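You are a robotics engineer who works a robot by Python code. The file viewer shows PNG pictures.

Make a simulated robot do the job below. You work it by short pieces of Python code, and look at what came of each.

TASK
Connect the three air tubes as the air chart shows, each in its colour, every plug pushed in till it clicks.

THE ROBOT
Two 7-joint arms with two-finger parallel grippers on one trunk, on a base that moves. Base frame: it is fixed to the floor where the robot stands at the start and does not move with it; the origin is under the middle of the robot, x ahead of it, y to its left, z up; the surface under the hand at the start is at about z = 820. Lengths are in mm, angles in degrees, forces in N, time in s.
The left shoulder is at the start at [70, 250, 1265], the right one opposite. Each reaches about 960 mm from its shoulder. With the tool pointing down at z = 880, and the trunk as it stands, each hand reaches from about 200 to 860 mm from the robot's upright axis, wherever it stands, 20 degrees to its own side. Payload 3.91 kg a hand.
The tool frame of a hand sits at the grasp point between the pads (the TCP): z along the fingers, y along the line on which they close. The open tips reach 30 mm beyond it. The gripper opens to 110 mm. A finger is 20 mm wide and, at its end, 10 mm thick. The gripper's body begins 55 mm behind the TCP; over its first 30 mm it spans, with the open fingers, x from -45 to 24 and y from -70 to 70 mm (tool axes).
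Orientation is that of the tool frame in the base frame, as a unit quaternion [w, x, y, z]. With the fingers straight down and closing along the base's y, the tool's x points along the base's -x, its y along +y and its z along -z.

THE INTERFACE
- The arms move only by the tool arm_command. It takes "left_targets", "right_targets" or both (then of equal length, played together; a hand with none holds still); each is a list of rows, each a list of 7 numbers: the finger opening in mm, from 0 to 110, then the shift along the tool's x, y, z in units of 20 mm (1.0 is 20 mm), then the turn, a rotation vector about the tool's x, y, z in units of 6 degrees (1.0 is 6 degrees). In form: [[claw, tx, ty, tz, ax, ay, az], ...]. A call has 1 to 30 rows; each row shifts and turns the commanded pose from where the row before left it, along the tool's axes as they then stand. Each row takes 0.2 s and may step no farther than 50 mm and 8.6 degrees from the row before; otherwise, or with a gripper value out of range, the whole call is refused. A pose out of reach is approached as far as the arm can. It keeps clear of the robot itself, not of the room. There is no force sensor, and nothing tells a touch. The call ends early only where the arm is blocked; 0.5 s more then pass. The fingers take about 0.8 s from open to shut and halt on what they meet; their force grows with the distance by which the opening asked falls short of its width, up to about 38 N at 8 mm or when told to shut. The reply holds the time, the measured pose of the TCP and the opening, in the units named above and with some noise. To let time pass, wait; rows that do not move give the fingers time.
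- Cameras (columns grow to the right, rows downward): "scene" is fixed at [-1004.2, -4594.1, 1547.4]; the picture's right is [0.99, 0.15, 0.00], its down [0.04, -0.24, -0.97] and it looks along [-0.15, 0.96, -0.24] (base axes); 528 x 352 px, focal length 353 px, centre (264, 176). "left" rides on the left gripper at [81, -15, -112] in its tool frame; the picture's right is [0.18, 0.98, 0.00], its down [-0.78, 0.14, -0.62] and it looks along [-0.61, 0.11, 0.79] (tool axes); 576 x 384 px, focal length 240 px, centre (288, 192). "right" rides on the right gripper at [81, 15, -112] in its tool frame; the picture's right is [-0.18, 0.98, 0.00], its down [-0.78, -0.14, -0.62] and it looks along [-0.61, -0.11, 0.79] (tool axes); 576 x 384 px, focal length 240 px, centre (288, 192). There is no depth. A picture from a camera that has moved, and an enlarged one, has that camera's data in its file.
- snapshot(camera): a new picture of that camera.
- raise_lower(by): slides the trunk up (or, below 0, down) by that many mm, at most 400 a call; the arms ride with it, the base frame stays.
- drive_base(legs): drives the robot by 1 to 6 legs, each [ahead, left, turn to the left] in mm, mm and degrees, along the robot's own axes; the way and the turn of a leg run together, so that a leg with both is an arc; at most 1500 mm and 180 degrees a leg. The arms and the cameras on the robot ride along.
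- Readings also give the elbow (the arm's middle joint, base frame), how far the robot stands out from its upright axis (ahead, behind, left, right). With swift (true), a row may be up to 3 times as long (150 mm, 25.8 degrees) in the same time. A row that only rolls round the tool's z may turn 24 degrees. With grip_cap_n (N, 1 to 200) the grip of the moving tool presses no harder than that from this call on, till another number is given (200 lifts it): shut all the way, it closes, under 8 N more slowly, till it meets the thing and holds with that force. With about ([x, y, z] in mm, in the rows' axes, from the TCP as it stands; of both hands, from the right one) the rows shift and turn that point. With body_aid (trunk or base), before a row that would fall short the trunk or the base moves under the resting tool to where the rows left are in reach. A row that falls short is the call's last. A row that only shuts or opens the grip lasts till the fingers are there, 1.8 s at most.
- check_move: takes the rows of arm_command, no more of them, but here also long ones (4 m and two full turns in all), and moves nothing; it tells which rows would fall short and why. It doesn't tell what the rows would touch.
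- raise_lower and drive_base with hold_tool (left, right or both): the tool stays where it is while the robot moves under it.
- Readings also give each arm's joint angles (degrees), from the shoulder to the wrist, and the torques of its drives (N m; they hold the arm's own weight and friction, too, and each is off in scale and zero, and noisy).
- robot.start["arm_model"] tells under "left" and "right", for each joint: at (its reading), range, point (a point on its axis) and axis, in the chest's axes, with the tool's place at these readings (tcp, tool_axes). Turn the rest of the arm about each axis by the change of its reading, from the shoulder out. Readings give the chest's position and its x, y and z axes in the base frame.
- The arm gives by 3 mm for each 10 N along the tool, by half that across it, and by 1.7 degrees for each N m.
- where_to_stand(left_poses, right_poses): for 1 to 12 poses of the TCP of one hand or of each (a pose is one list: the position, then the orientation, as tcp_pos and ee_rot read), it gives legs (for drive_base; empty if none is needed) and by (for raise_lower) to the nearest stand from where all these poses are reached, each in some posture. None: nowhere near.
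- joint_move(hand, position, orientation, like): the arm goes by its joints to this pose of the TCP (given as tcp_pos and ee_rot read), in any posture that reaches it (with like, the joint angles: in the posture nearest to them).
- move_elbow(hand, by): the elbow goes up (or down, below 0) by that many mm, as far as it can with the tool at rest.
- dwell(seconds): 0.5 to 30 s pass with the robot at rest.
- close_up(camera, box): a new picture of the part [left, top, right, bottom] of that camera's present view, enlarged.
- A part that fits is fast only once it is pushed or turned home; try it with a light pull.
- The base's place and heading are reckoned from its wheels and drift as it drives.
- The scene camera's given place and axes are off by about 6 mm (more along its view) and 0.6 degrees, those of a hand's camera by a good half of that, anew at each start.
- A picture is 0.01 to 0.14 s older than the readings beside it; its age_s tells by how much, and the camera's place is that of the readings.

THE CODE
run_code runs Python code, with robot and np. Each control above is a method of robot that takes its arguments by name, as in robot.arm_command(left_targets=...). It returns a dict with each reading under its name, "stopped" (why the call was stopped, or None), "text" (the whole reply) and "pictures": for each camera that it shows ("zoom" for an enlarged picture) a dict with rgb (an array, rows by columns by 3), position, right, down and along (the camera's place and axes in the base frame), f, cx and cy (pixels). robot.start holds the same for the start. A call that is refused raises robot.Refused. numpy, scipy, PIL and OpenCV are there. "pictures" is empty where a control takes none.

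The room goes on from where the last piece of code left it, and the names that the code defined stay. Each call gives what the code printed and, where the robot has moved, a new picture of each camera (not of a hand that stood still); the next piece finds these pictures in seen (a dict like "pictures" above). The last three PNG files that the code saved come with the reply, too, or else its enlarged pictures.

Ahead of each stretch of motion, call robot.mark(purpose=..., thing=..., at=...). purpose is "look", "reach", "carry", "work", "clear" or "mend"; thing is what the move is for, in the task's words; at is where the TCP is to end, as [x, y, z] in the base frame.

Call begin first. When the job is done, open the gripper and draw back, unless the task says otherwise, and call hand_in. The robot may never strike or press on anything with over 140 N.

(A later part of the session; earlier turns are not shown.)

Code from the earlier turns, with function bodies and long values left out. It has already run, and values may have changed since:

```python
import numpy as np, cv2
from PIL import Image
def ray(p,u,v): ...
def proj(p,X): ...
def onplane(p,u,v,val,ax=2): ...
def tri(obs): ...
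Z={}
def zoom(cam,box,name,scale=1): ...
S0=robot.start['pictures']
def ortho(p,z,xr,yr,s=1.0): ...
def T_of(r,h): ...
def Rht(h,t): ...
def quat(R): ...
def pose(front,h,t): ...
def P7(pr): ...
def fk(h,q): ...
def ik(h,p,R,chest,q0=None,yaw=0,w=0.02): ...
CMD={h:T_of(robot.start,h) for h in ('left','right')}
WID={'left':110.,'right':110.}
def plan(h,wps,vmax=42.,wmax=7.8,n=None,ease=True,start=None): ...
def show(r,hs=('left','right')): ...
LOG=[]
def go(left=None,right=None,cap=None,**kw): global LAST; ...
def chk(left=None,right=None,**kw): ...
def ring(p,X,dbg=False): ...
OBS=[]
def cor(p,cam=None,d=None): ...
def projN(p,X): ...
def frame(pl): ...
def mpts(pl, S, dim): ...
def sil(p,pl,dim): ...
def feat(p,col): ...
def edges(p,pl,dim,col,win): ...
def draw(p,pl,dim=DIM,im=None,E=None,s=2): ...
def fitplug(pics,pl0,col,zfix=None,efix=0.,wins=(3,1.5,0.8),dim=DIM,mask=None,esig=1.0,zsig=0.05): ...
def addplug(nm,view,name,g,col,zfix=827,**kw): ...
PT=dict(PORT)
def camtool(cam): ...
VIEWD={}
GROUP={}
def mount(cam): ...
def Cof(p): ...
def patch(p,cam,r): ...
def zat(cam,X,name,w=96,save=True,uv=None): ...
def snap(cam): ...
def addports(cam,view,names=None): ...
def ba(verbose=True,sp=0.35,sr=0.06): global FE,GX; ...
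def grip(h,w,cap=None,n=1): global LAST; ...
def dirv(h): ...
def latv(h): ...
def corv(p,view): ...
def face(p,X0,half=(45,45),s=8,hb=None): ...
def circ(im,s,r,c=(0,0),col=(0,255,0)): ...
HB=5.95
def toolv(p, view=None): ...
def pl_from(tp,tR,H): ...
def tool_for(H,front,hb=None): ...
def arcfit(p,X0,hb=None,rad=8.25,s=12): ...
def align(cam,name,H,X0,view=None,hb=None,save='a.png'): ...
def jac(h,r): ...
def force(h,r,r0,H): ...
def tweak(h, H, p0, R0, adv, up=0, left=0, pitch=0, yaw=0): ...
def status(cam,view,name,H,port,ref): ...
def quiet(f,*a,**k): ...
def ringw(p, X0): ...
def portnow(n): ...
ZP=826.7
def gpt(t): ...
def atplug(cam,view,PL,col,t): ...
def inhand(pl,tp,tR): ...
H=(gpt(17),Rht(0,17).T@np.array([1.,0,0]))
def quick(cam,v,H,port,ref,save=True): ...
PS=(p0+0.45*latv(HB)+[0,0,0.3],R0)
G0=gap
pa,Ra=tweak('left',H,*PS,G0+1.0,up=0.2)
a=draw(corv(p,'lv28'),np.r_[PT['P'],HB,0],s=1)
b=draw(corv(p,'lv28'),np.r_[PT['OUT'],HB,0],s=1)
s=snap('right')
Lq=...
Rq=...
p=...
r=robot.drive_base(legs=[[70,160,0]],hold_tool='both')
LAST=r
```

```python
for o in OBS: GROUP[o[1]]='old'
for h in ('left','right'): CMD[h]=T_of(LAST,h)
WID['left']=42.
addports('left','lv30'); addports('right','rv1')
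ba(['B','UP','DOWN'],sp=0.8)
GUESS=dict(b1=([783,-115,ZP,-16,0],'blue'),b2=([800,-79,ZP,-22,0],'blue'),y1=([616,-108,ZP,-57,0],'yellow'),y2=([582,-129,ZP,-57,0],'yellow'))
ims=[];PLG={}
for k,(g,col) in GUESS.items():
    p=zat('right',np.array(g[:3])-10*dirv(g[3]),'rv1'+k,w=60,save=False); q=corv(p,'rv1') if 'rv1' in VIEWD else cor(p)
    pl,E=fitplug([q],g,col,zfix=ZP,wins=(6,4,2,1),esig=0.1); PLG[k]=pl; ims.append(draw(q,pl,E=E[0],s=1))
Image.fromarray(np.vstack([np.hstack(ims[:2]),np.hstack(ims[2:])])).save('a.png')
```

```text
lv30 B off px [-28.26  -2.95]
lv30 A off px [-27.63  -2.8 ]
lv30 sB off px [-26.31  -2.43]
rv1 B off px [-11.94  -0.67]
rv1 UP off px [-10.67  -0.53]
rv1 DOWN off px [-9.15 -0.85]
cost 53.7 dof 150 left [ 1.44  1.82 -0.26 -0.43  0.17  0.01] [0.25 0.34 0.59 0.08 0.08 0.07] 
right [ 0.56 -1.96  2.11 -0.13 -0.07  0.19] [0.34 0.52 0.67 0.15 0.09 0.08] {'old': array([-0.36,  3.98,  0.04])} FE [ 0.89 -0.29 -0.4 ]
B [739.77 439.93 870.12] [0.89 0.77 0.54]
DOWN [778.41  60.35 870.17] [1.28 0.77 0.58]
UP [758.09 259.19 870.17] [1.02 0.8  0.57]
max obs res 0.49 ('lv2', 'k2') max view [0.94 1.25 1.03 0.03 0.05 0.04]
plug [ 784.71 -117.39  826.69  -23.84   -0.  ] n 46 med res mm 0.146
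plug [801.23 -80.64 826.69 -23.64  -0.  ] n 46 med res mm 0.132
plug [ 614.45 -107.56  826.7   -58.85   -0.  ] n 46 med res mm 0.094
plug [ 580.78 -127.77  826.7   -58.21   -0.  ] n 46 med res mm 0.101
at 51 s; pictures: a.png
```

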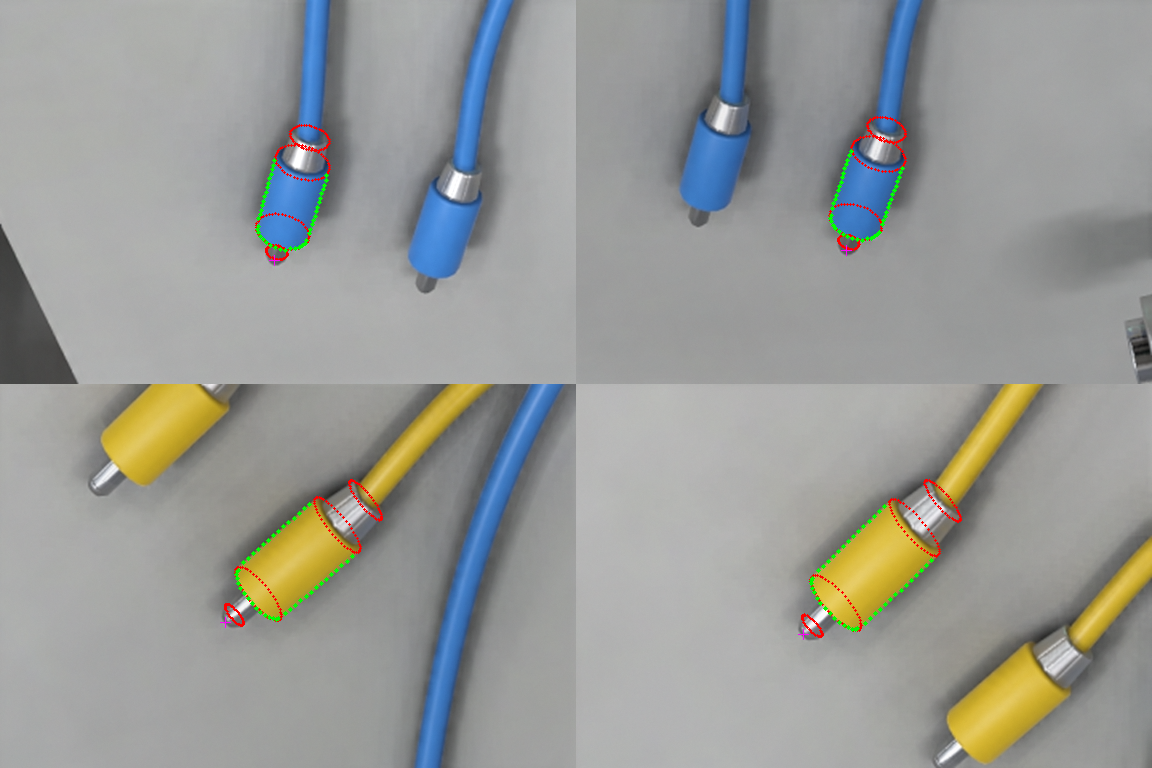

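```python
for k in PLG:
    p=Z['rv1'+k]; OBS.append(('right','rv1',k,p,*proj(corv(p,'rv1'),PLG[k][:3]))); PT[k]=PLG[k][:3].copy()
def centre(q,col,z,xr,yr):
    im=ortho(q,z,xr,yr,2).astype(float); g=((im[...,0]+im[...,1])/2-im[...,2]) if col=='yellow' else im[...,2]-im[...,0]
    m=(g>45)&(im[...,1]>70); rr,cc=np.nonzero(m); return np.stack([xr[1]-rr/2,yr[1]-cc/2],1)
p=zat('right',[540,55,824],'ry',w=96,save=False); pts=centre(corv(p,'rv1'),'yellow',825,(515,570),(30,90))
c=np.polyfit(pts[:,1],pts[:,0],1); print(np.polyval(c,55),np.degrees(np.arctan2(-1,-c[0])))
YP=np.array([np.polyval(c,55),55,824.]); YH=np.degrees(np.arctan2(-1,-c[0]))
def tip_pose(X,h,t):
    R=Rht(h,t); return np.array(X,float)-R@np.array([0,0,30.]),R
pr,Rr=pose(PLG['b1'][:3],PLG['b1'][3],14); pl_,Rl=tip_pose([YP[0],YP[1],821],YH,0)
robot.mark(purpose='reach',thing='blue tube, first plug; yellow tube where it is threaded through the blue loop',at=[float(x) for x in pr])
WL=[(np.array([605,470,1000.]),Rht(-12,13),38),(pl_+[0,8,75],Rl,30)]; WR=[(pr+[-8,3,60],Rr,36)]
chk(left=WL,right=WR)
r=go(left=WL,right=WR)
addports('left','lv31'); addports('right','rv2')
```

```text
539.6600209793514 -66.86917290373056
left 14 every row is in reach
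right 10 every row is in reach
left t 54.6 p [540.6  65.9 924.3] err [ 0.94  2.9  -1.7 ] [-0.16 -0.03  0.12] w 31.0 q [63.7, 7.0, -83.8, 97.1, 64.1, -95.3, 20.8] tq [22.05, -3.91, 9.37, 4.89, -0.21, 0.27, -0.07]
right t 54.6 p [ 757.3 -105.5  911.7] err [-1.79  1.1  -0.52] [0.38 0.06 0.04] w 36.1 q [80.4, 39.4, -100.0, 85.2, -110.4, 69.0, -104.4] tq [25.09, 2.35, 10.87, -1.75, -0.14, -0.51, 0.3]
lv31 DOWN off px [13.86 -8.01]
at 55 s; pictures: scene, right, left, 335_zoom.png, 340_zoom.png
```

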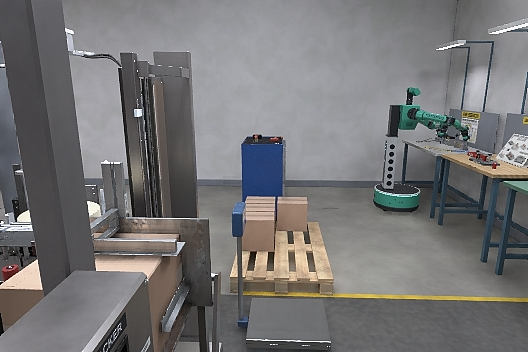

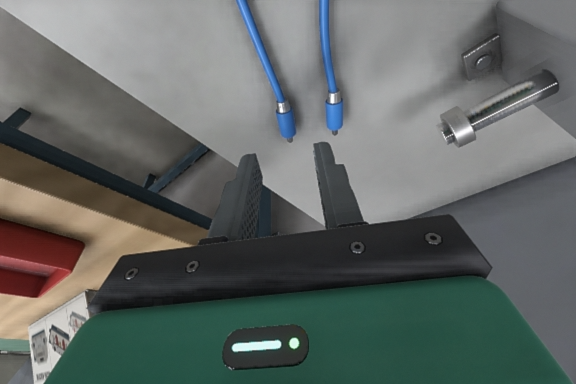

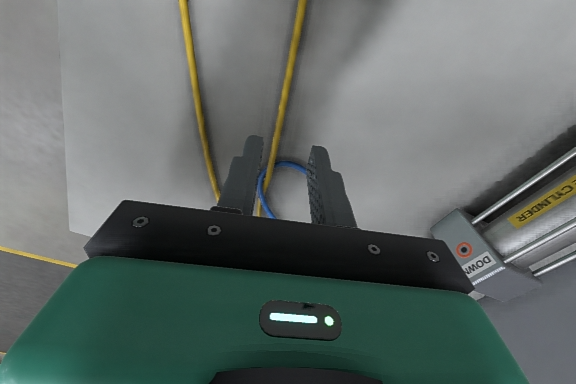

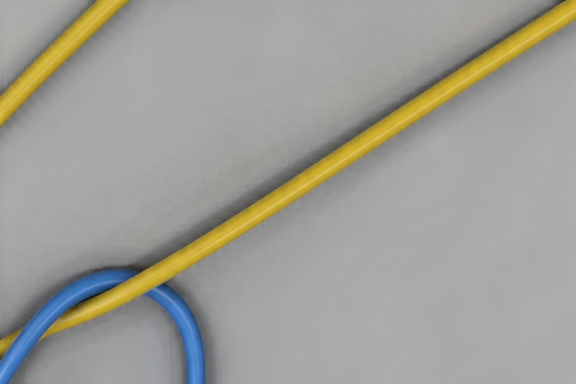

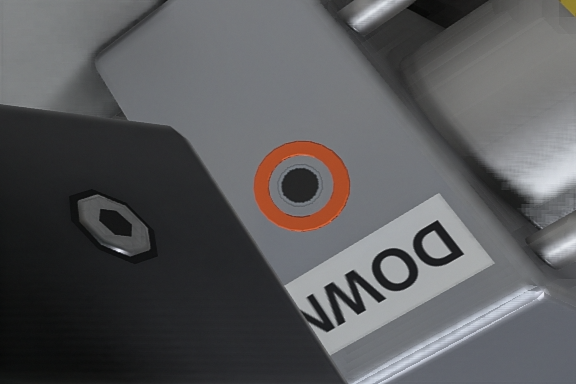

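```python
ims=[]
for k in ('b1','b2'):
    p=zat('right',PLG[k][:3]-10*dirv(PLG[k][3]),'rv2'+k,w=96,save=False); q=cor(p)
    pl,E=fitplug([q],PLG[k],'blue',zfix=ZP,wins=(4,2,1),esig=0.1); ims.append(draw(q,pl,E=E[0],s=1)); OBS.append(('right','rv2',k,p,*proj(q,pl[:3])))
ba(['b1','b2','DOWN'],sp=0.8); print(VIEWD['rv2'])
PL,E=fitplug([corv(Z['rv2b1'],'rv2')],PLG['b1'],'blue',zfix=ZP,wins=(4,2,1),esig=0.1)
Image.fromarray(np.hstack(ims)).save('a.png')
p=zat('right',None,'f2',w=120,uv=(285,160),save=False); q=cor(p); im=cv2.resize(q['rgb'],None,fx=2,fy=2)
for sx in (9.7,-9.7):
    for sy in (18.9,-18.9):
        u=proj(q,p['tcp']+p['Rt']@np.array([sx,sy,29.6])); cv2.drawMarker(im,(int(u[0]*2),int(u[1]*2)),(255,0,0),cv2.MARKER_CROSS,10)
Image.fromarray(im).save('b.png')
p=zat('left',YP,'ly',w=150,save=False)
for z in (823,825,827):
    pts=centre(corv(p,'lv31'),'yellow',z,(520,565),(40,80)); c=np.polyfit(pts[:,1],pts[:,0],1); print(z,np.polyval(c,55),np.degrees(np.arctan2(-1,-c[0])))
```

```text
plug [ 783.34 -116.16  826.69  -23.98    0.  ] n 46 med res mm 0.084
plug [799.96 -79.37 826.69 -23.73  -0.  ] n 46 med res mm 0.066
cost 59.0 dof 152 left [ 1.55  1.79  0.2  -0.42  0.13  0.06] [0.24 0.34 0.54 0.07 0.08 0.07] 
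right [ 0.46 -1.84  2.57 -0.08 -0.03  0.2 ] [0.33 0.46 0.63 0.13 0.09 0.07] {'old': array([-0.2 ,  3.25, -0.  ])} FE [ 0.75 -0.32 -0.43]
DOWN [778.15  61.35 869.85] [0.85 0.61 0.56]
b1 [ 783.25 -116.03  827.65] [3.32 1.33 4.58]
b2 [799.77 -79.45 827.63] [ 9.41  1.61 11.86]
max obs res 0.48 ('lv2', 'k2') max view [1.09 1.26 0.99 0.03 0.06 0.04]
[ 0.05  0.39  0.09 -0.01  0.    0.  ]
plug [ 783.88 -116.39  826.69  -23.97    0.  ] n 46 med res mm 0.087
823 539.2170848368254 -68.20896675334416
825 539.110121937236 -68.22911924257588
827 538.9996278118755 -68.22222806708479
at 55 s; pictures: a.png, b.png
```

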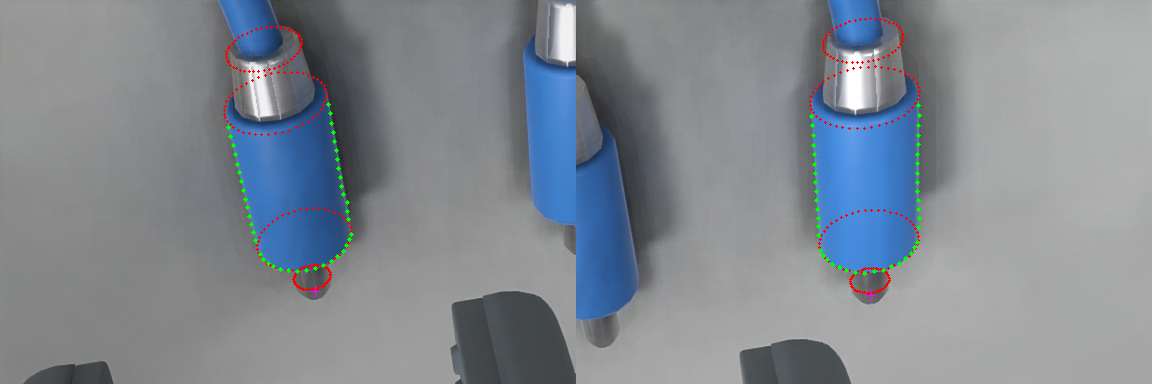

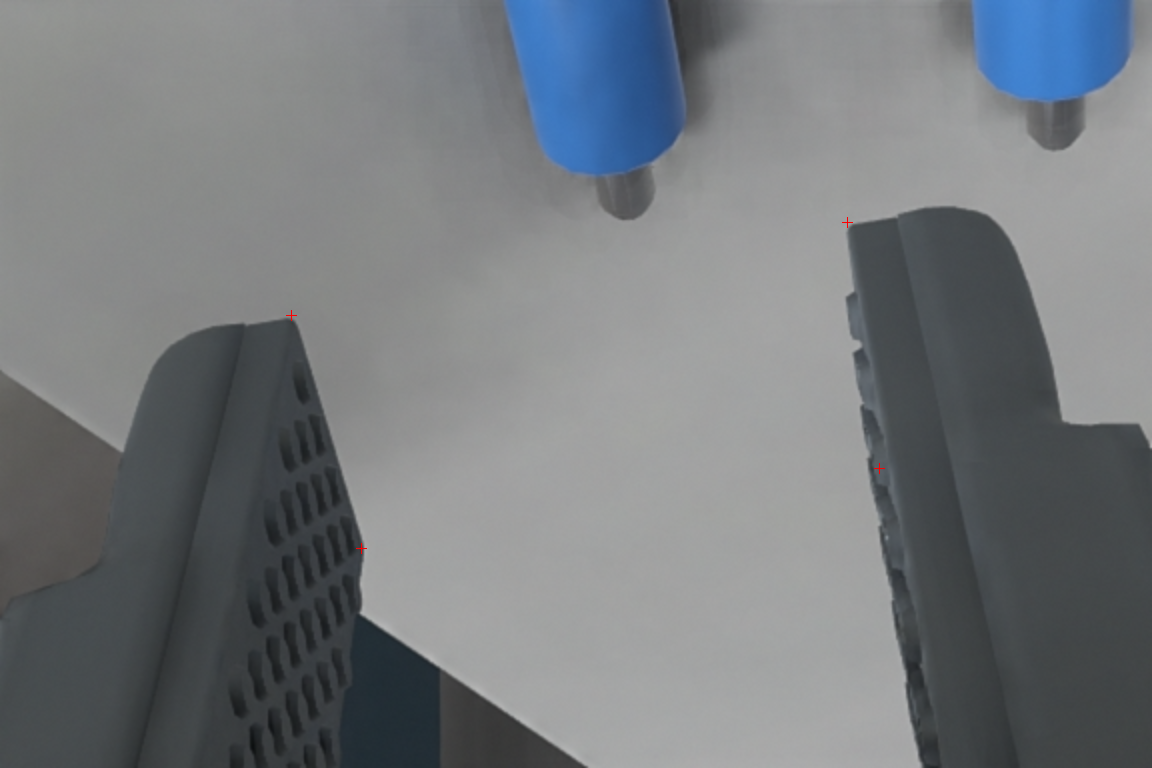

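```python
offR=toolv(Z['rv2b1'],'rv2')[0]-CMD['right'][0]; offL=toolv(Z['ly'],'lv31')[0]-CMD['left'][0]; print(offR,offL)
pr,Rr=pose(PL[:3],PL[3],14); pl_,Rl=tip_pose([539.2,55,821.2],-68,0)
r=go(left=[(pl_-offL,Rl,22)],right=[(pr-offR*[0.7,0.7,1],Rr,30)],vmax=22)
pl,tp,tR=atplug('right','rv3',PL,'blue',14)
zat('left',None,'b',w=150,uv=(286,150))
```

```text
[-1.51  0.96 -0.28] [ 0.71  1.86 -1.64]
left t 56.0 p [539.4  56.5 851.8] err [ 0.91  3.36 -1.04] [ 0.06 -0.32  0.27] w 22.0 q [59.0, 5.6, -88.0, 90.8, 58.7, -89.3, 17.2] tq [22.24, -3.53, 8.96, 5.97, -0.22, 0.27, -0.01]
right t 56.0 p [ 766.  -108.8  852.4] err [-1.33  0.44 -0.09] [0.28 0.21 0.28] w 29.5 q [75.5, 36.4, -101.0, 78.5, -112.5, 63.9, -105.8] tq [26.65, 3.71, 9.86, -0.87, -0.13, -0.43, 0.32]
view None
plug [ 785.5  -117.57  826.69  -23.88    0.  ] n 46 med res mm 0.126
in tool [-14.68  -0.22  30.04] want [-12.51   0.    29.43] low corner z 820.8852978060918 off [-1.33  0.44 -0.09] shift needed [ 1.98 -1.11 -0.08]
at 56 s; pictures: scene, right, left, a.png, b.png
```

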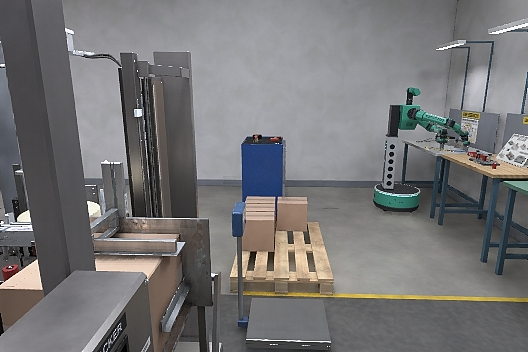

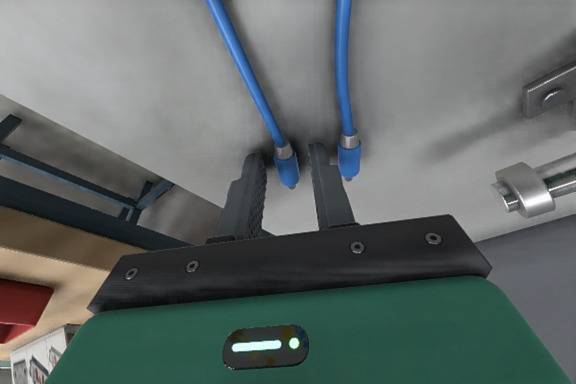

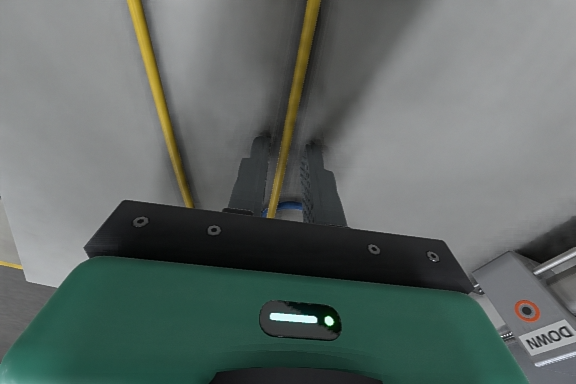

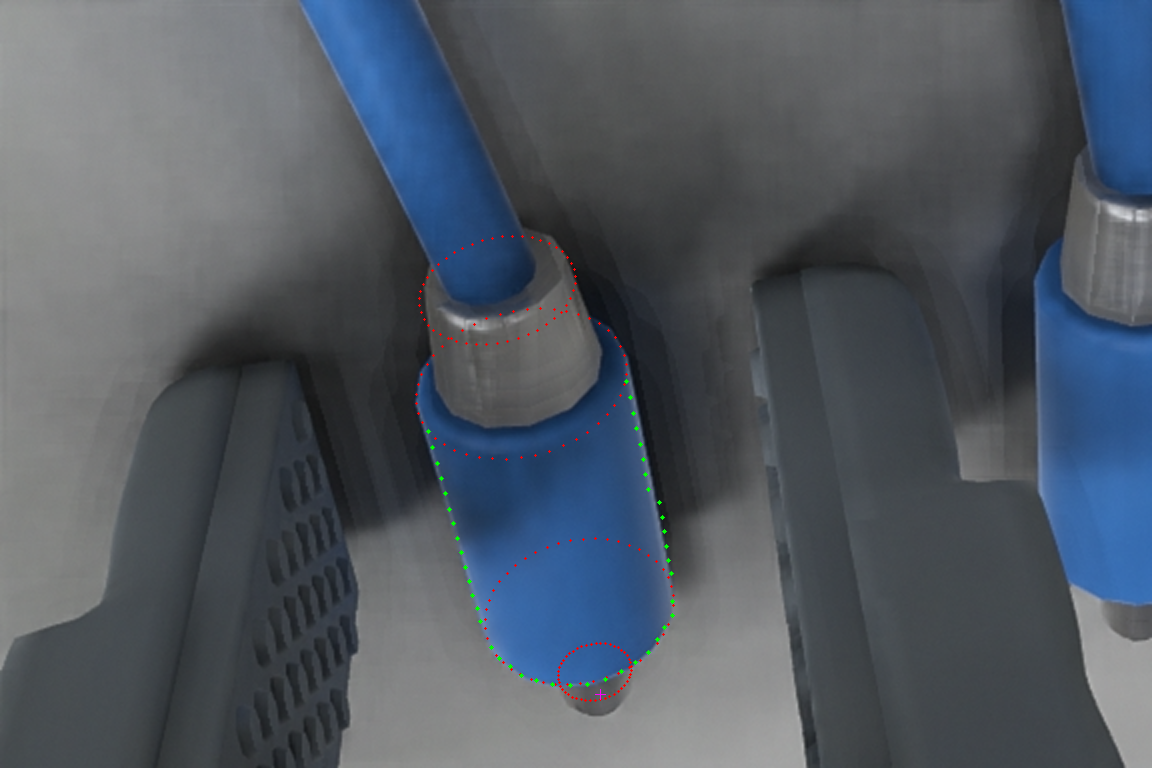

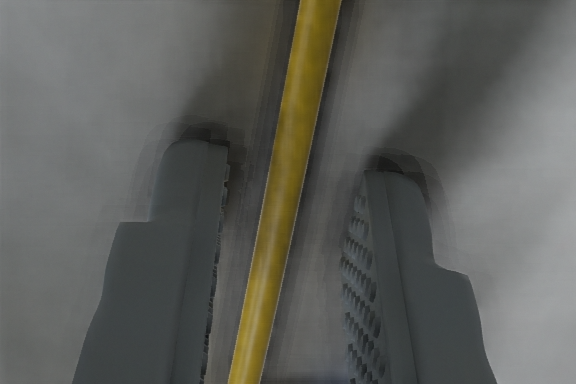

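```python
p=Z['rv3g']; OBS.append(('right','rv3','b1',p,*proj(cor(p),pl[:3])))
p2=zat('right',PT['b2']-10*dirv(-24),'rv3b2',w=96,save=False); pl2,E=fitplug([cor(p2)],np.r_[PT['b2'][:2],ZP,-24,0],'blue',zfix=ZP,wins=(3,2,1),esig=0.1); OBS.append(('right','rv3','b2',p2,*proj(cor(p2),pl2[:3])))
ba(['b1','b2'],sp=0.8); print(VIEWD['rv3'])
q=corv(p,'rv3'); tp,tR=toolv(p,'rv3'); pl,E=fitplug([q],pl,'blue',zfix=ZP,wins=(2,1),esig=0.1)
print('in tool',tR.T@(pl[:3]-tp),gpt(14),'low corner',(tp+tR@[10,0,30])[2])
fitplug([q],pl,'blue',zfix=None,wins=(1,1),esig=0.1)
HR=inhand(pl,tp,tR)
grip('right',0)
p0,R0=CMD['left']; quiet(go,left=[(p0+[0,0,-1.0],R0,16)])
grip('left',0,cap=14)
p=zat('right',None,'h30',w=96,uv=(290,168),save=False)
Image.fromarray(draw(cor(p),pl_from(p['tcp'],p['Rt'],HR))).save('a.png')
zat('left',None,'b',w=120,uv=(286,160))
```

```text
plug [802.35 -80.41 826.7  -23.61  -0.  ] n 46 med res mm 0.069
cost 59.8 dof 156 left [ 1.52  1.8   0.14 -0.43  0.14  0.06] [0.24 0.34 0.54 0.07 0.07 0.06] 
right [ 0.47 -1.93  2.5  -0.11 -0.03  0.18] [0.32 0.44 0.62 0.11 0.09 0.07] {'old': array([-0.3 ,  3.28, -0.01])} FE [ 0.76 -0.31 -0.44]
b1 [ 782.78 -115.9   828.85] [1.46 0.78 1.79]
b2 [798.84 -79.42 829.27] [2.   0.59 2.21]
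max obs res 0.48 ('lv2', 'k2') max view [1.08 1.26 1.   0.03 0.06 0.04]
[ 0.03 -0.46 -0.13  0.01  0.    0.  ]
plug [ 784.89 -117.16  826.69  -24.      0.  ] n 46 med res mm 0.123
in tool [-14.42  -0.19  29.69] [-12.51   0.    29.43] low corner 820.6121592288945
plug [ 786.37 -118.07  825.3   -24.05    0.  ] n 45 med res mm 0.093
right t 56.6 p [ 767.2 -109.9  851.5] err [-0.13 -0.66 -0.99] [0.42 0.3  0.29] w 12.5 q [75.5, 36.4, -101.0, 78.4, -112.4, 63.9, -106.0] tq [24.48, 3.59, 9.69, -0.97, -0.18, -0.46, 0.39]
left t 58.7 p [539.2  56.8 850.9] err [ 0.71  3.66 -0.94] [-0.16 -0.03  0.33] w 5.3 q [58.8, 5.7, -87.9, 90.7, 58.7, -89.0, 17.0] tq [22.1, -3.44, 8.69, 5.77, -0.2, 0.2, 0.01]
at 59 s; pictures: scene, right, left, a.png, b.png
```

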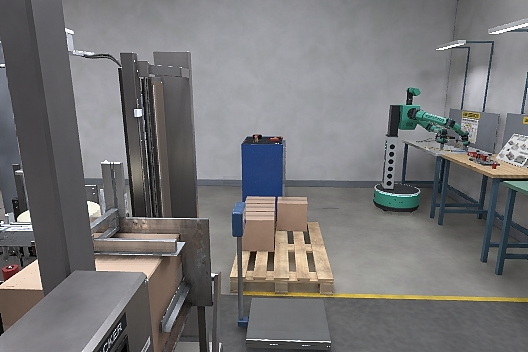

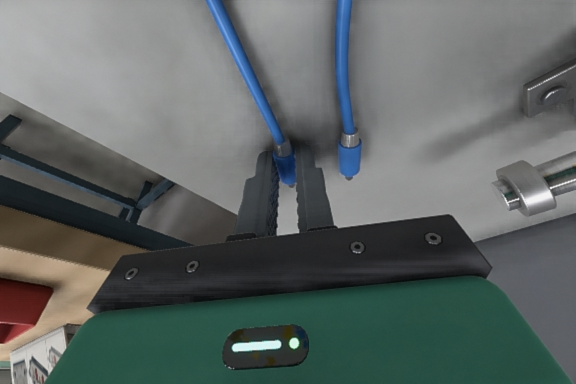

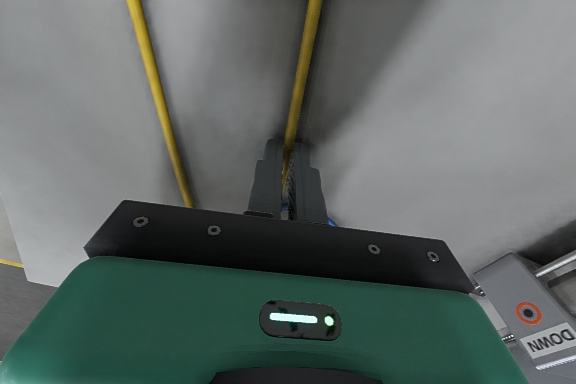

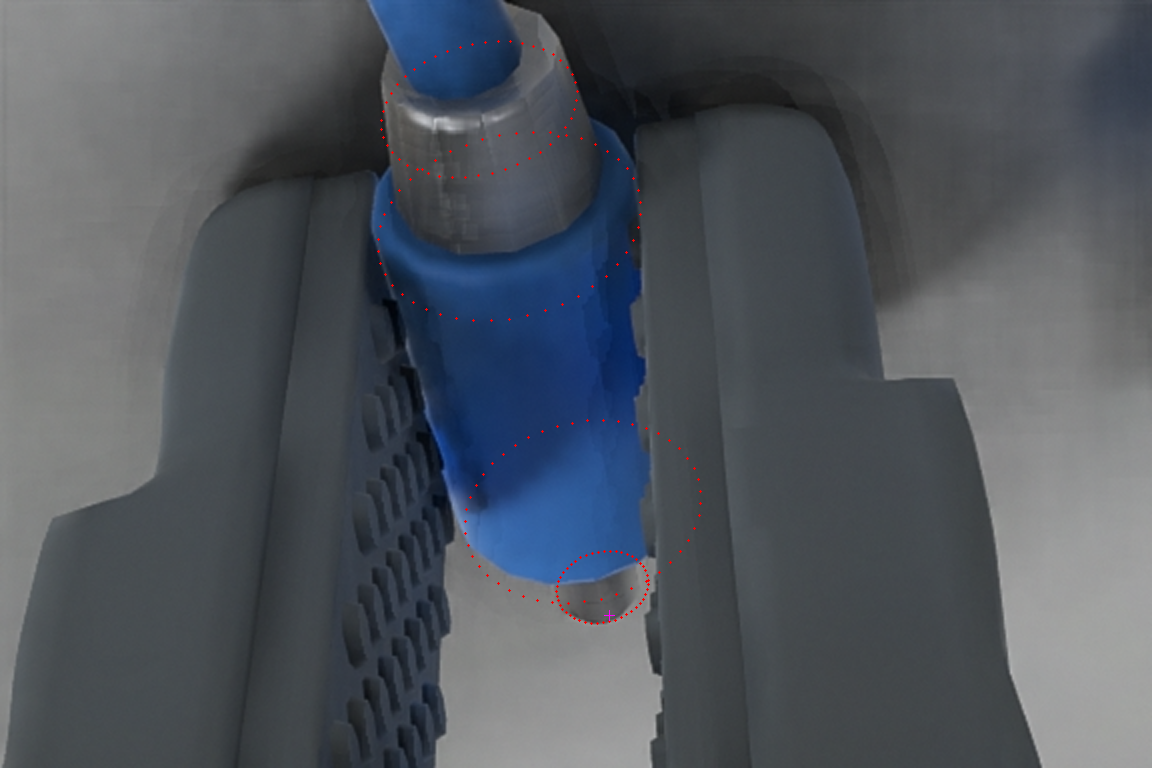

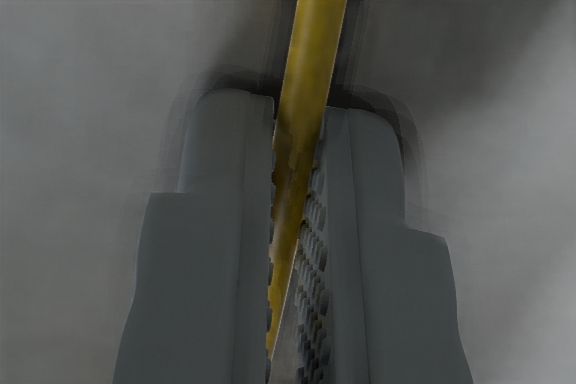

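```python
HR=(HR[0]-2.1*HR[1],HR[1])
p0,R0=CMD['right']
pa,Ra=pose((725,-125,965),-24,14)
robot.mark(purpose='carry',thing='blue tube, first plug: lift it to open the loop over the yellow tube',at=[float(x) for x in pa])
r=go(right=[(p0+[-2,0,25],R0,0),(pa,Ra,0)],vmax=22)
u,v=proj(S0['scene'],[620,-40,880]); zoom('scene',[u-15,v-8,u+15,v+12],'s6',2)
p=zat('right',None,'h31',w=96,uv=(290,168),save=False)
Image.fromarray(draw(cor(p),pl_from(p['tcp'],p['Rt'],HR))).save('a.png')
Image.fromarray(snap('left')['rgb']).save('b.png')
```

```text
right t 60.8 p [ 706.3 -117.4  991.6] err [-1.1  -0.23  1.07] [0.42 0.3  0.33] w 12.5 q [87.6, 47.3, -99.5, 99.8, -107.4, 76.1, -100.4] tq [23.26, 1.37, 10.86, -1.93, -0.18, -0.53, 0.23]
s6 (352, 528, 3) 5642.8 -2744.0 656.0
at 61 s; pictures: scene, right, s6.png, a.png, b.png
```

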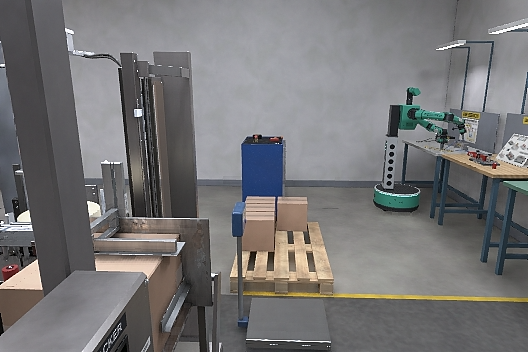

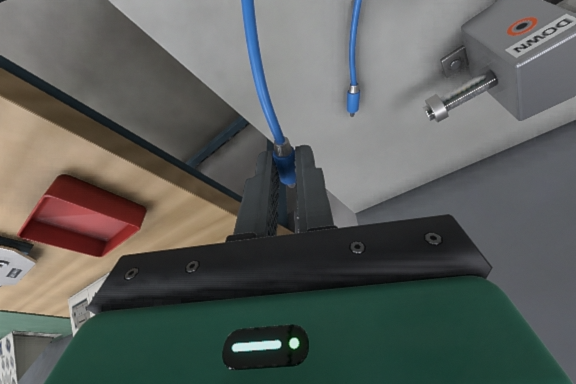

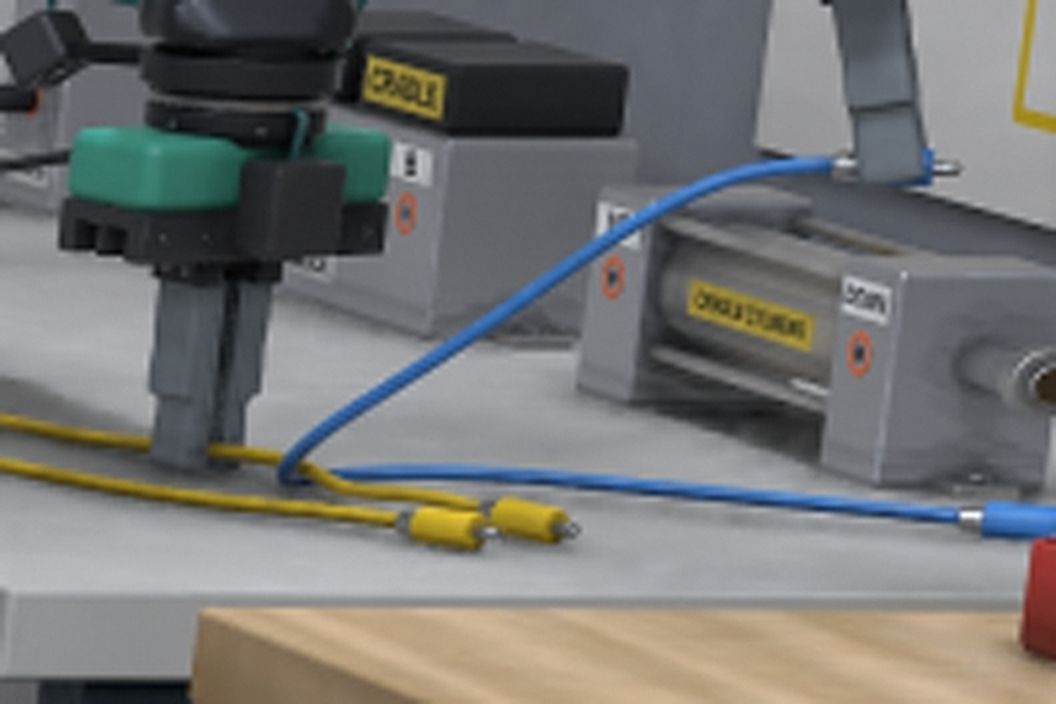

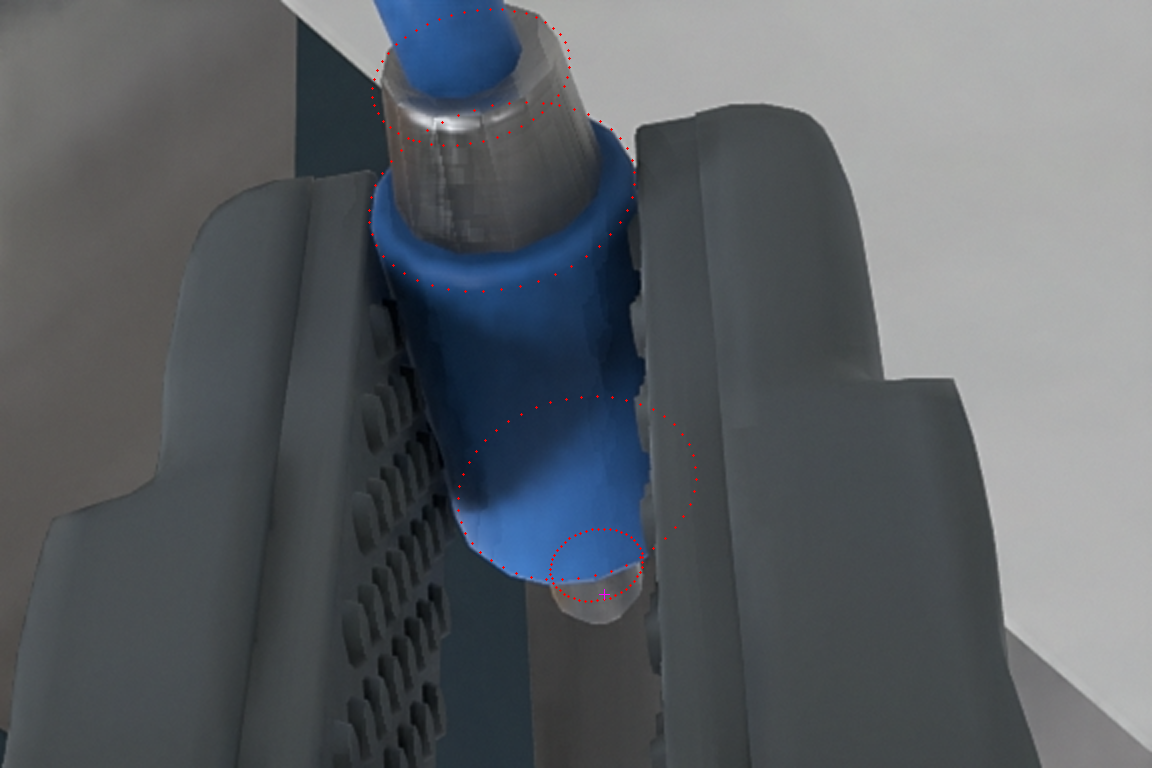

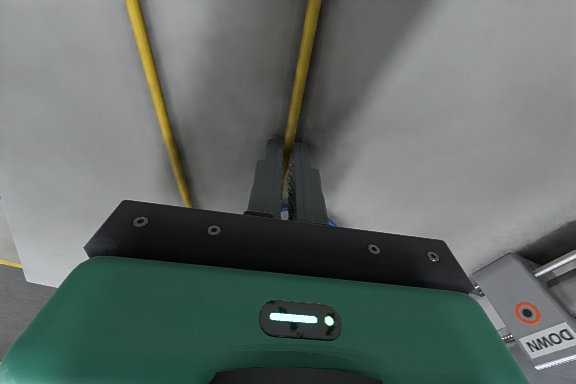

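```python
p0,R0=CMD['left']; z0=p0[2]
robot.mark(purpose='work',thing='draw the yellow tube out of the blue loop',at=[575,185,float(z0+105)])
WL=[(np.array([572,62,z0+12]),Rht(-72,0),0),(np.array([585,86,z0+26]),Rht(-78,0),0),(np.array([588,106,z0+60]),Rht(-82,0),0),(np.array([588,128,z0+95]),Rht(-84,0),0),(np.array([578,188,z0+105]),Rht(-82,0),0)]
chk(left=WL,vmax=16)
r=go(left=WL,vmax=16)
u,v=proj(S0['scene'],[620,-0,880]); zoom('scene',[u-18,v-10,u+18,v+14],'s7',2)
```

```text
left 14 every row is in reach
left t 64.1 p [578.7 191.4 954. ] err [ 0.7   3.4  -2.84] [-0.01  0.16  0.03] w 5.3 q [68.7, 24.4, -82.5, 105.8, 70.9, -93.6, -2.4] tq [22.75, 0.0, 9.48, 4.17, -0.27, 0.4, -0.09]
s7 (352, 528, 3) 5172.5 -2478.7 616.0
at 64 s; pictures: scene, left, s7.png
```

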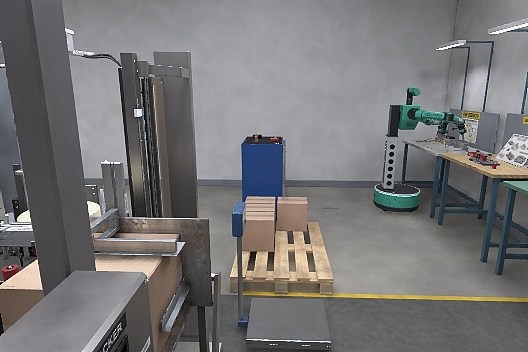

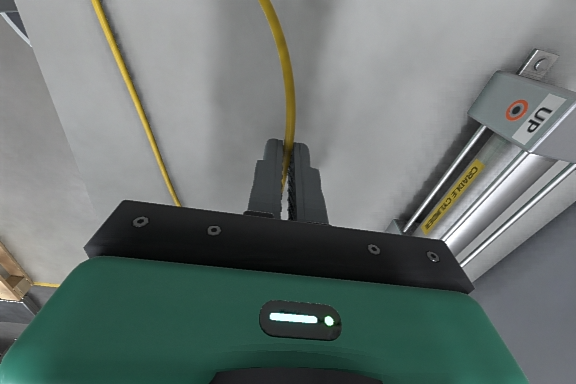

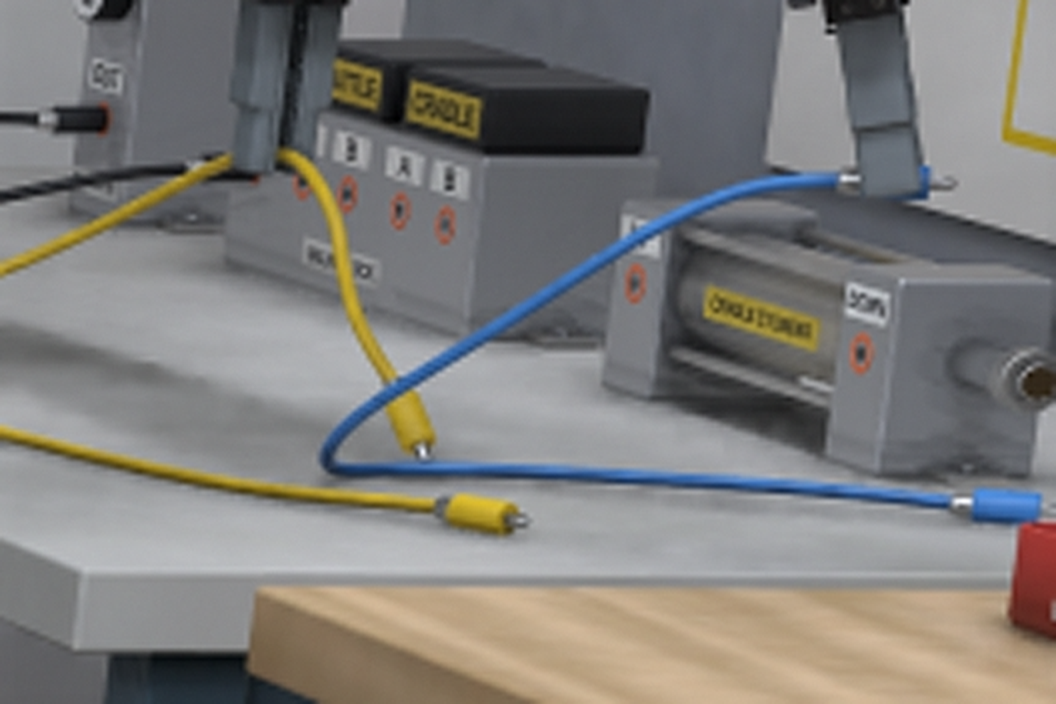

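```python
robot.mark(purpose='carry',thing='lay the freed yellow end on the bench',at=[462,255,float(z0+2)])
WL=[(np.array([520,225,z0+70]),Rht(-77,0),0),(np.array([478,246,z0+25]),Rht(-74,0),0),(np.array([462,255,z0+4]),Rht(-74,0),0)]
chk(left=WL,vmax=22)
r=go(left=WL,vmax=22)
robot.mark(purpose='clear',thing='yellow tube',at=[470,330,1020])
quiet(grip,'left',26,cap=200)
WL=[(np.array([462,258,z0+45]),Rht(-74,0),32),(np.array([470,330,1020]),Rht(-55,8),40)]
r=go(left=WL,vmax=35)
u,v=proj(S0['scene'],[560,100,860]); zoom('scene',[u-21,v-12,u+21,v+16],'s8',2)
```

```text
left 9 every row is in reach
left t 66.3 p [461.1 257.7 853.3] err [-0.9   2.7  -2.54] [ 0.18 -0.14 -0.15] w 5.3 q [55.6, 36.1, -90.6, 121.3, 55.1, -86.9, 12.3] tq [17.26, 2.6, 7.77, 5.76, -0.09, 0.38, -0.08]
left t 69.6 p [ 472.4  334.3 1020.1] err [2.4 4.3 0.1] [-0.25 -0.01  0.22] w 40.0 q [64.6, 53.2, -73.3, 137.1, 73.2, -90.7, 25.8] tq [16.05, 3.53, 7.67, 2.89, -0.25, 0.38, 0.0]
s8 (352, 528, 3) 4433.6 -1973.7 553.1
at 70 s; pictures: scene, left, s8.png
```

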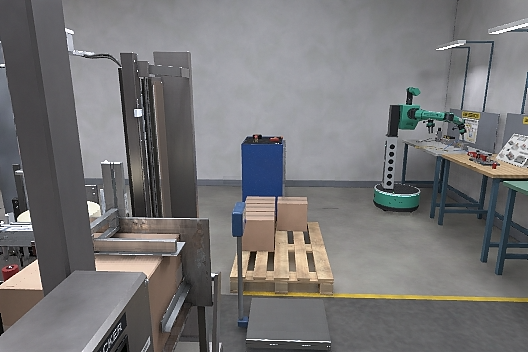

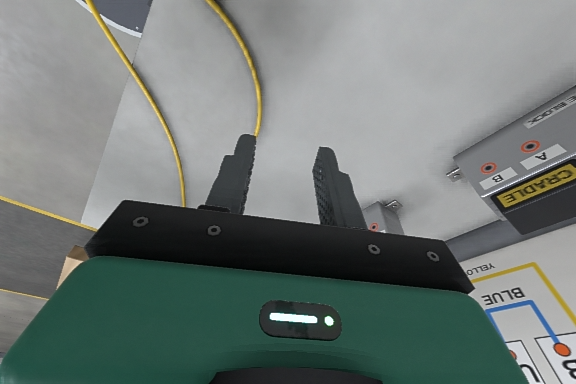

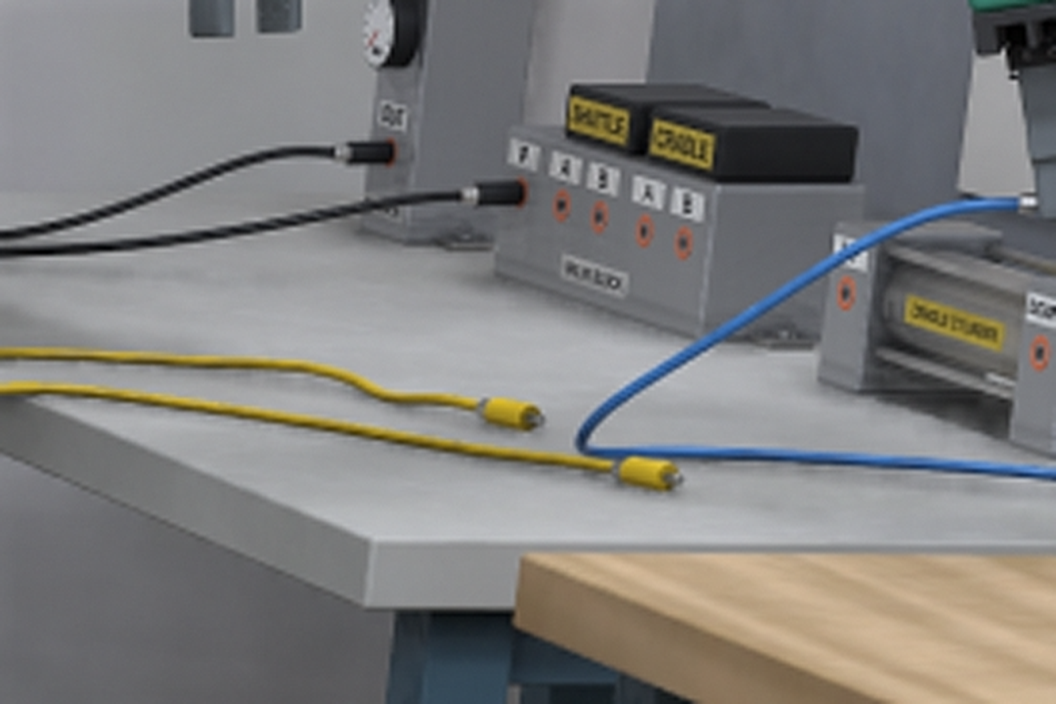

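```python
s=snap('left'); Image.fromarray(ortho(s,823,(200,800),(-100,700),1.3)).save('a.png')
pU,RU=tool_for(HR,PT['UP']-19*dirv(HB))
robot.mark(purpose='carry',thing='blue tube, first plug to cylinder UP',at=[float(x) for x in pU])
WR=[(*pose((690,-70,1040),-14,14),0),(*pose((670,110,1055),8,14),0),(*pose((675,260,1020),22,14),0),(*pose((690,325,950),22,14),0)]
WL=[(np.array([520,540,1050.]),Rht(-25,10),40),(np.array([545,575,1050.]),Rht(-20,12),40)]
chk(left=WL,right=WR,vmax=34)
```

```text
left 9 every row is in reach
right 16 every row is in reach
at 70 s; pictures: scene, a.png
```

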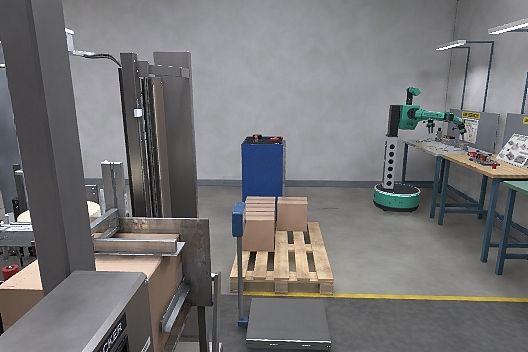

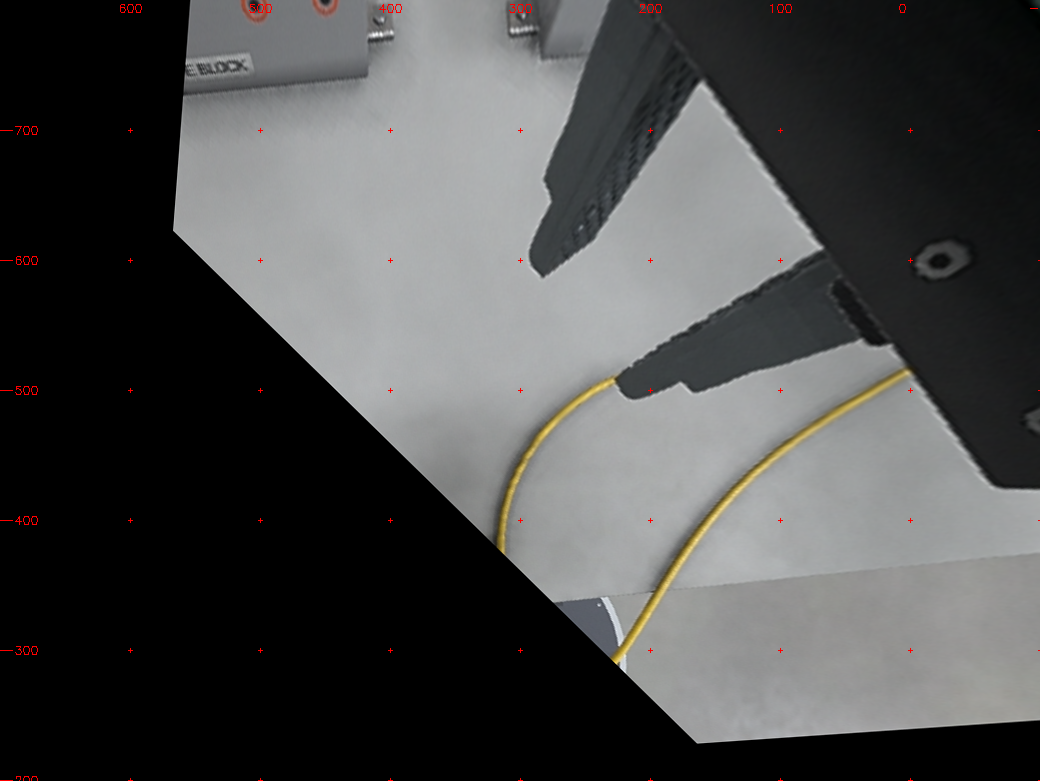

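```python
r=go(left=WL,right=WR,vmax=34)
addports('left','lv32'); addports('right','rv4')
u,v=proj(S0['scene'],[640,200,900]); zoom('scene',[u-21,v-12,u+21,v+16],'s9',2)
```

```text
left t 74.0 p [ 544.3  579.4 1049.5] err [-0.7  4.4 -0.5] [-0.08  0.   -0.16] w 40.0 q [60.8, 83.8, -63.8, 122.2, 82.1, -77.7, 18.2] tq [10.73, 8.17, 9.56, 1.66, -0.22, 0.5, -0.06]
right t 74.0 p [670.6 318.8 975.6] err [-1.54  1.02  0.07] [ 0.18 -0.01  0.21] w 12.5 q [83.8, -2.6, -97.7, 75.9, -106.6, 73.7, -120.2] tq [25.4, 0.18, 10.55, -1.82, -0.06, -0.49, 0.38]
lv32 A off px [ 3.4  -2.34]
lv32 sB off px [ 3.92 -2.49]
lv32 DOWN off px [-1.13 -2.29]
rv4 B off px [ 3.66 -0.49]
rv4 A off px [ 4.53 -0.31]
rv4 sB off px [ 4.05 -0.05]
rv4 sA off px [3.73 0.26]
rv4 UP off px [ 1.53 -2.25]
s9 (352, 528, 3) 4433.6 -2036.6 603.4
at 74 s; pictures: scene, right, left, s9.png
```

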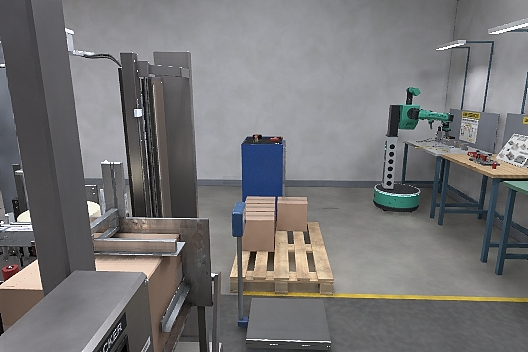

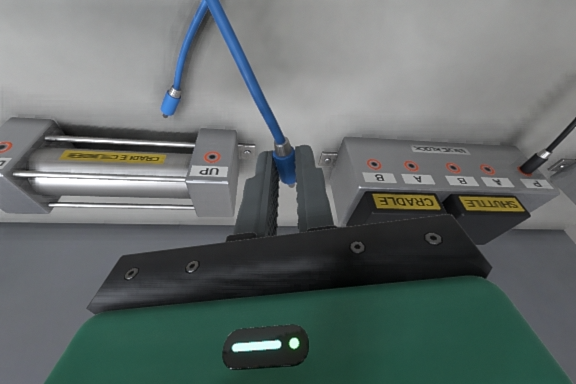

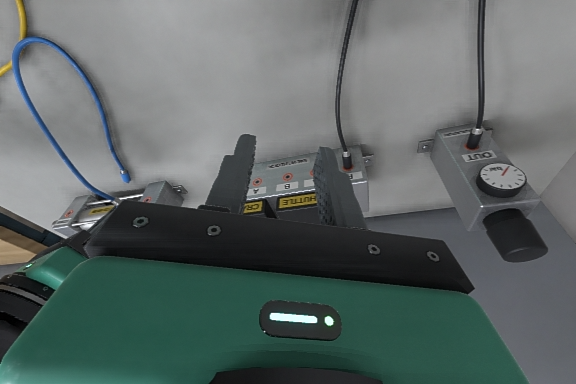

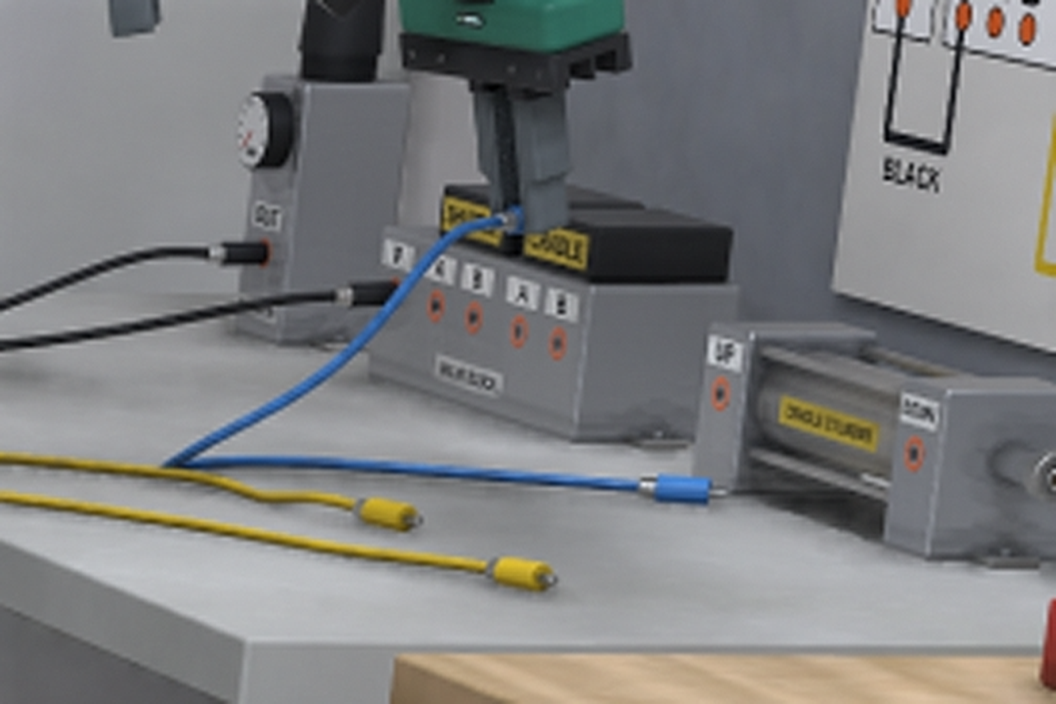

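```python
ba(['UP','B','A','DOWN'],sp=0.8); print(VIEWD['rv4'])
d=PT['UP']-PT['DOWN']; print('cyl heading',np.degrees(np.arctan2(d[1],d[0]))-90)
s=snap('right'); print('free',onplane(s,167,110,ZP),onplane(s,175,92,ZP))
offR=toolv(Z['rv4_UP'],'rv4')[0]-CMD['right'][0]; print(offR)
pU,RU=tool_for(HR,PT['UP']-19*dirv(HB)); pb,Rb=tool_for(HR,PT['UP']-36*dirv(HB)+10*latv(HB)+[0,0,14],HB+3)
r=go(right=[(pb-offR,Rb,0),(pU-offR,RU,0)],vmax=22)
REF=LAST
def status(cam,view,name,H,port,ref):
    force(cam,LAST,ref,H)
    addports(cam,view); ba(False,sp=0.8); print(VIEWD.get(view))
    zat(cam,None,name,w=96,uv=(286 if cam=='left' else 290,172),save=False)
    return align(cam,name,H,PT[port],view)
gap,need=status('right','rv5','h32',HR,'UP',REF)
```

```text
cost 62.9 dof 172 left [ 1.52  1.76  0.21 -0.44  0.14  0.04] [0.22 0.33 0.51 0.07 0.07 0.05] 
right [ 0.39 -1.9   2.51 -0.1  -0.01  0.17] [0.28 0.43 0.57 0.11 0.08 0.06] {'old': array([0.07, 2.82, 0.04])} FE [ 0.75 -0.32 -0.44]
A [734.92 487.07 869.84] [0.64 0.45 0.45]
B [739.46 441.28 869.89] [0.62 0.45 0.47]
DOWN [777.95  61.53 869.99] [0.66 0.46 0.52]
UP [757.62 260.26 869.99] [0.6  0.47 0.5 ]
max obs res 0.5 ('lv2', 'k2') max view [1.39 1.24 1.01 0.03 0.05 0.04]
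[-0.13  0.07  0.18 -0.   -0.   -0.01]
cyl heading 5.841115639707425
free [737.59 207.99 826.7 ] [714.71 219.3  826.7 ]
[-1.33  0.93  0.01]
right t 75.6 p [720.8 257.  894.9] err [-0.42  1.6  -0.51] [-0.07  0.46  0.16] w 12.4 q [78.1, 0.6, -101.0, 68.5, -110.2, 69.8, -112.3] tq [26.67, -0.03, 9.53, -0.77, -0.22, -0.45, 0.28]
force by hand (along,left,up) [0. 0. 0.]
rv5 B off px [-8.86  1.3 ]
rv5 DOWN off px [17.33 -3.25]
[-0.38  0.13 -1.02 -0.   -0.02 -0.01]
arc n 117 med 0.1 c(right,up) [-0.09 -0.13]
gap 19.1 plug head/elev [ 6.21 -0.29] tip(right,up) [-0.37  0.03] need [ 0.28 -0.17]
at 76 s; pictures: scene, right, a.png
```

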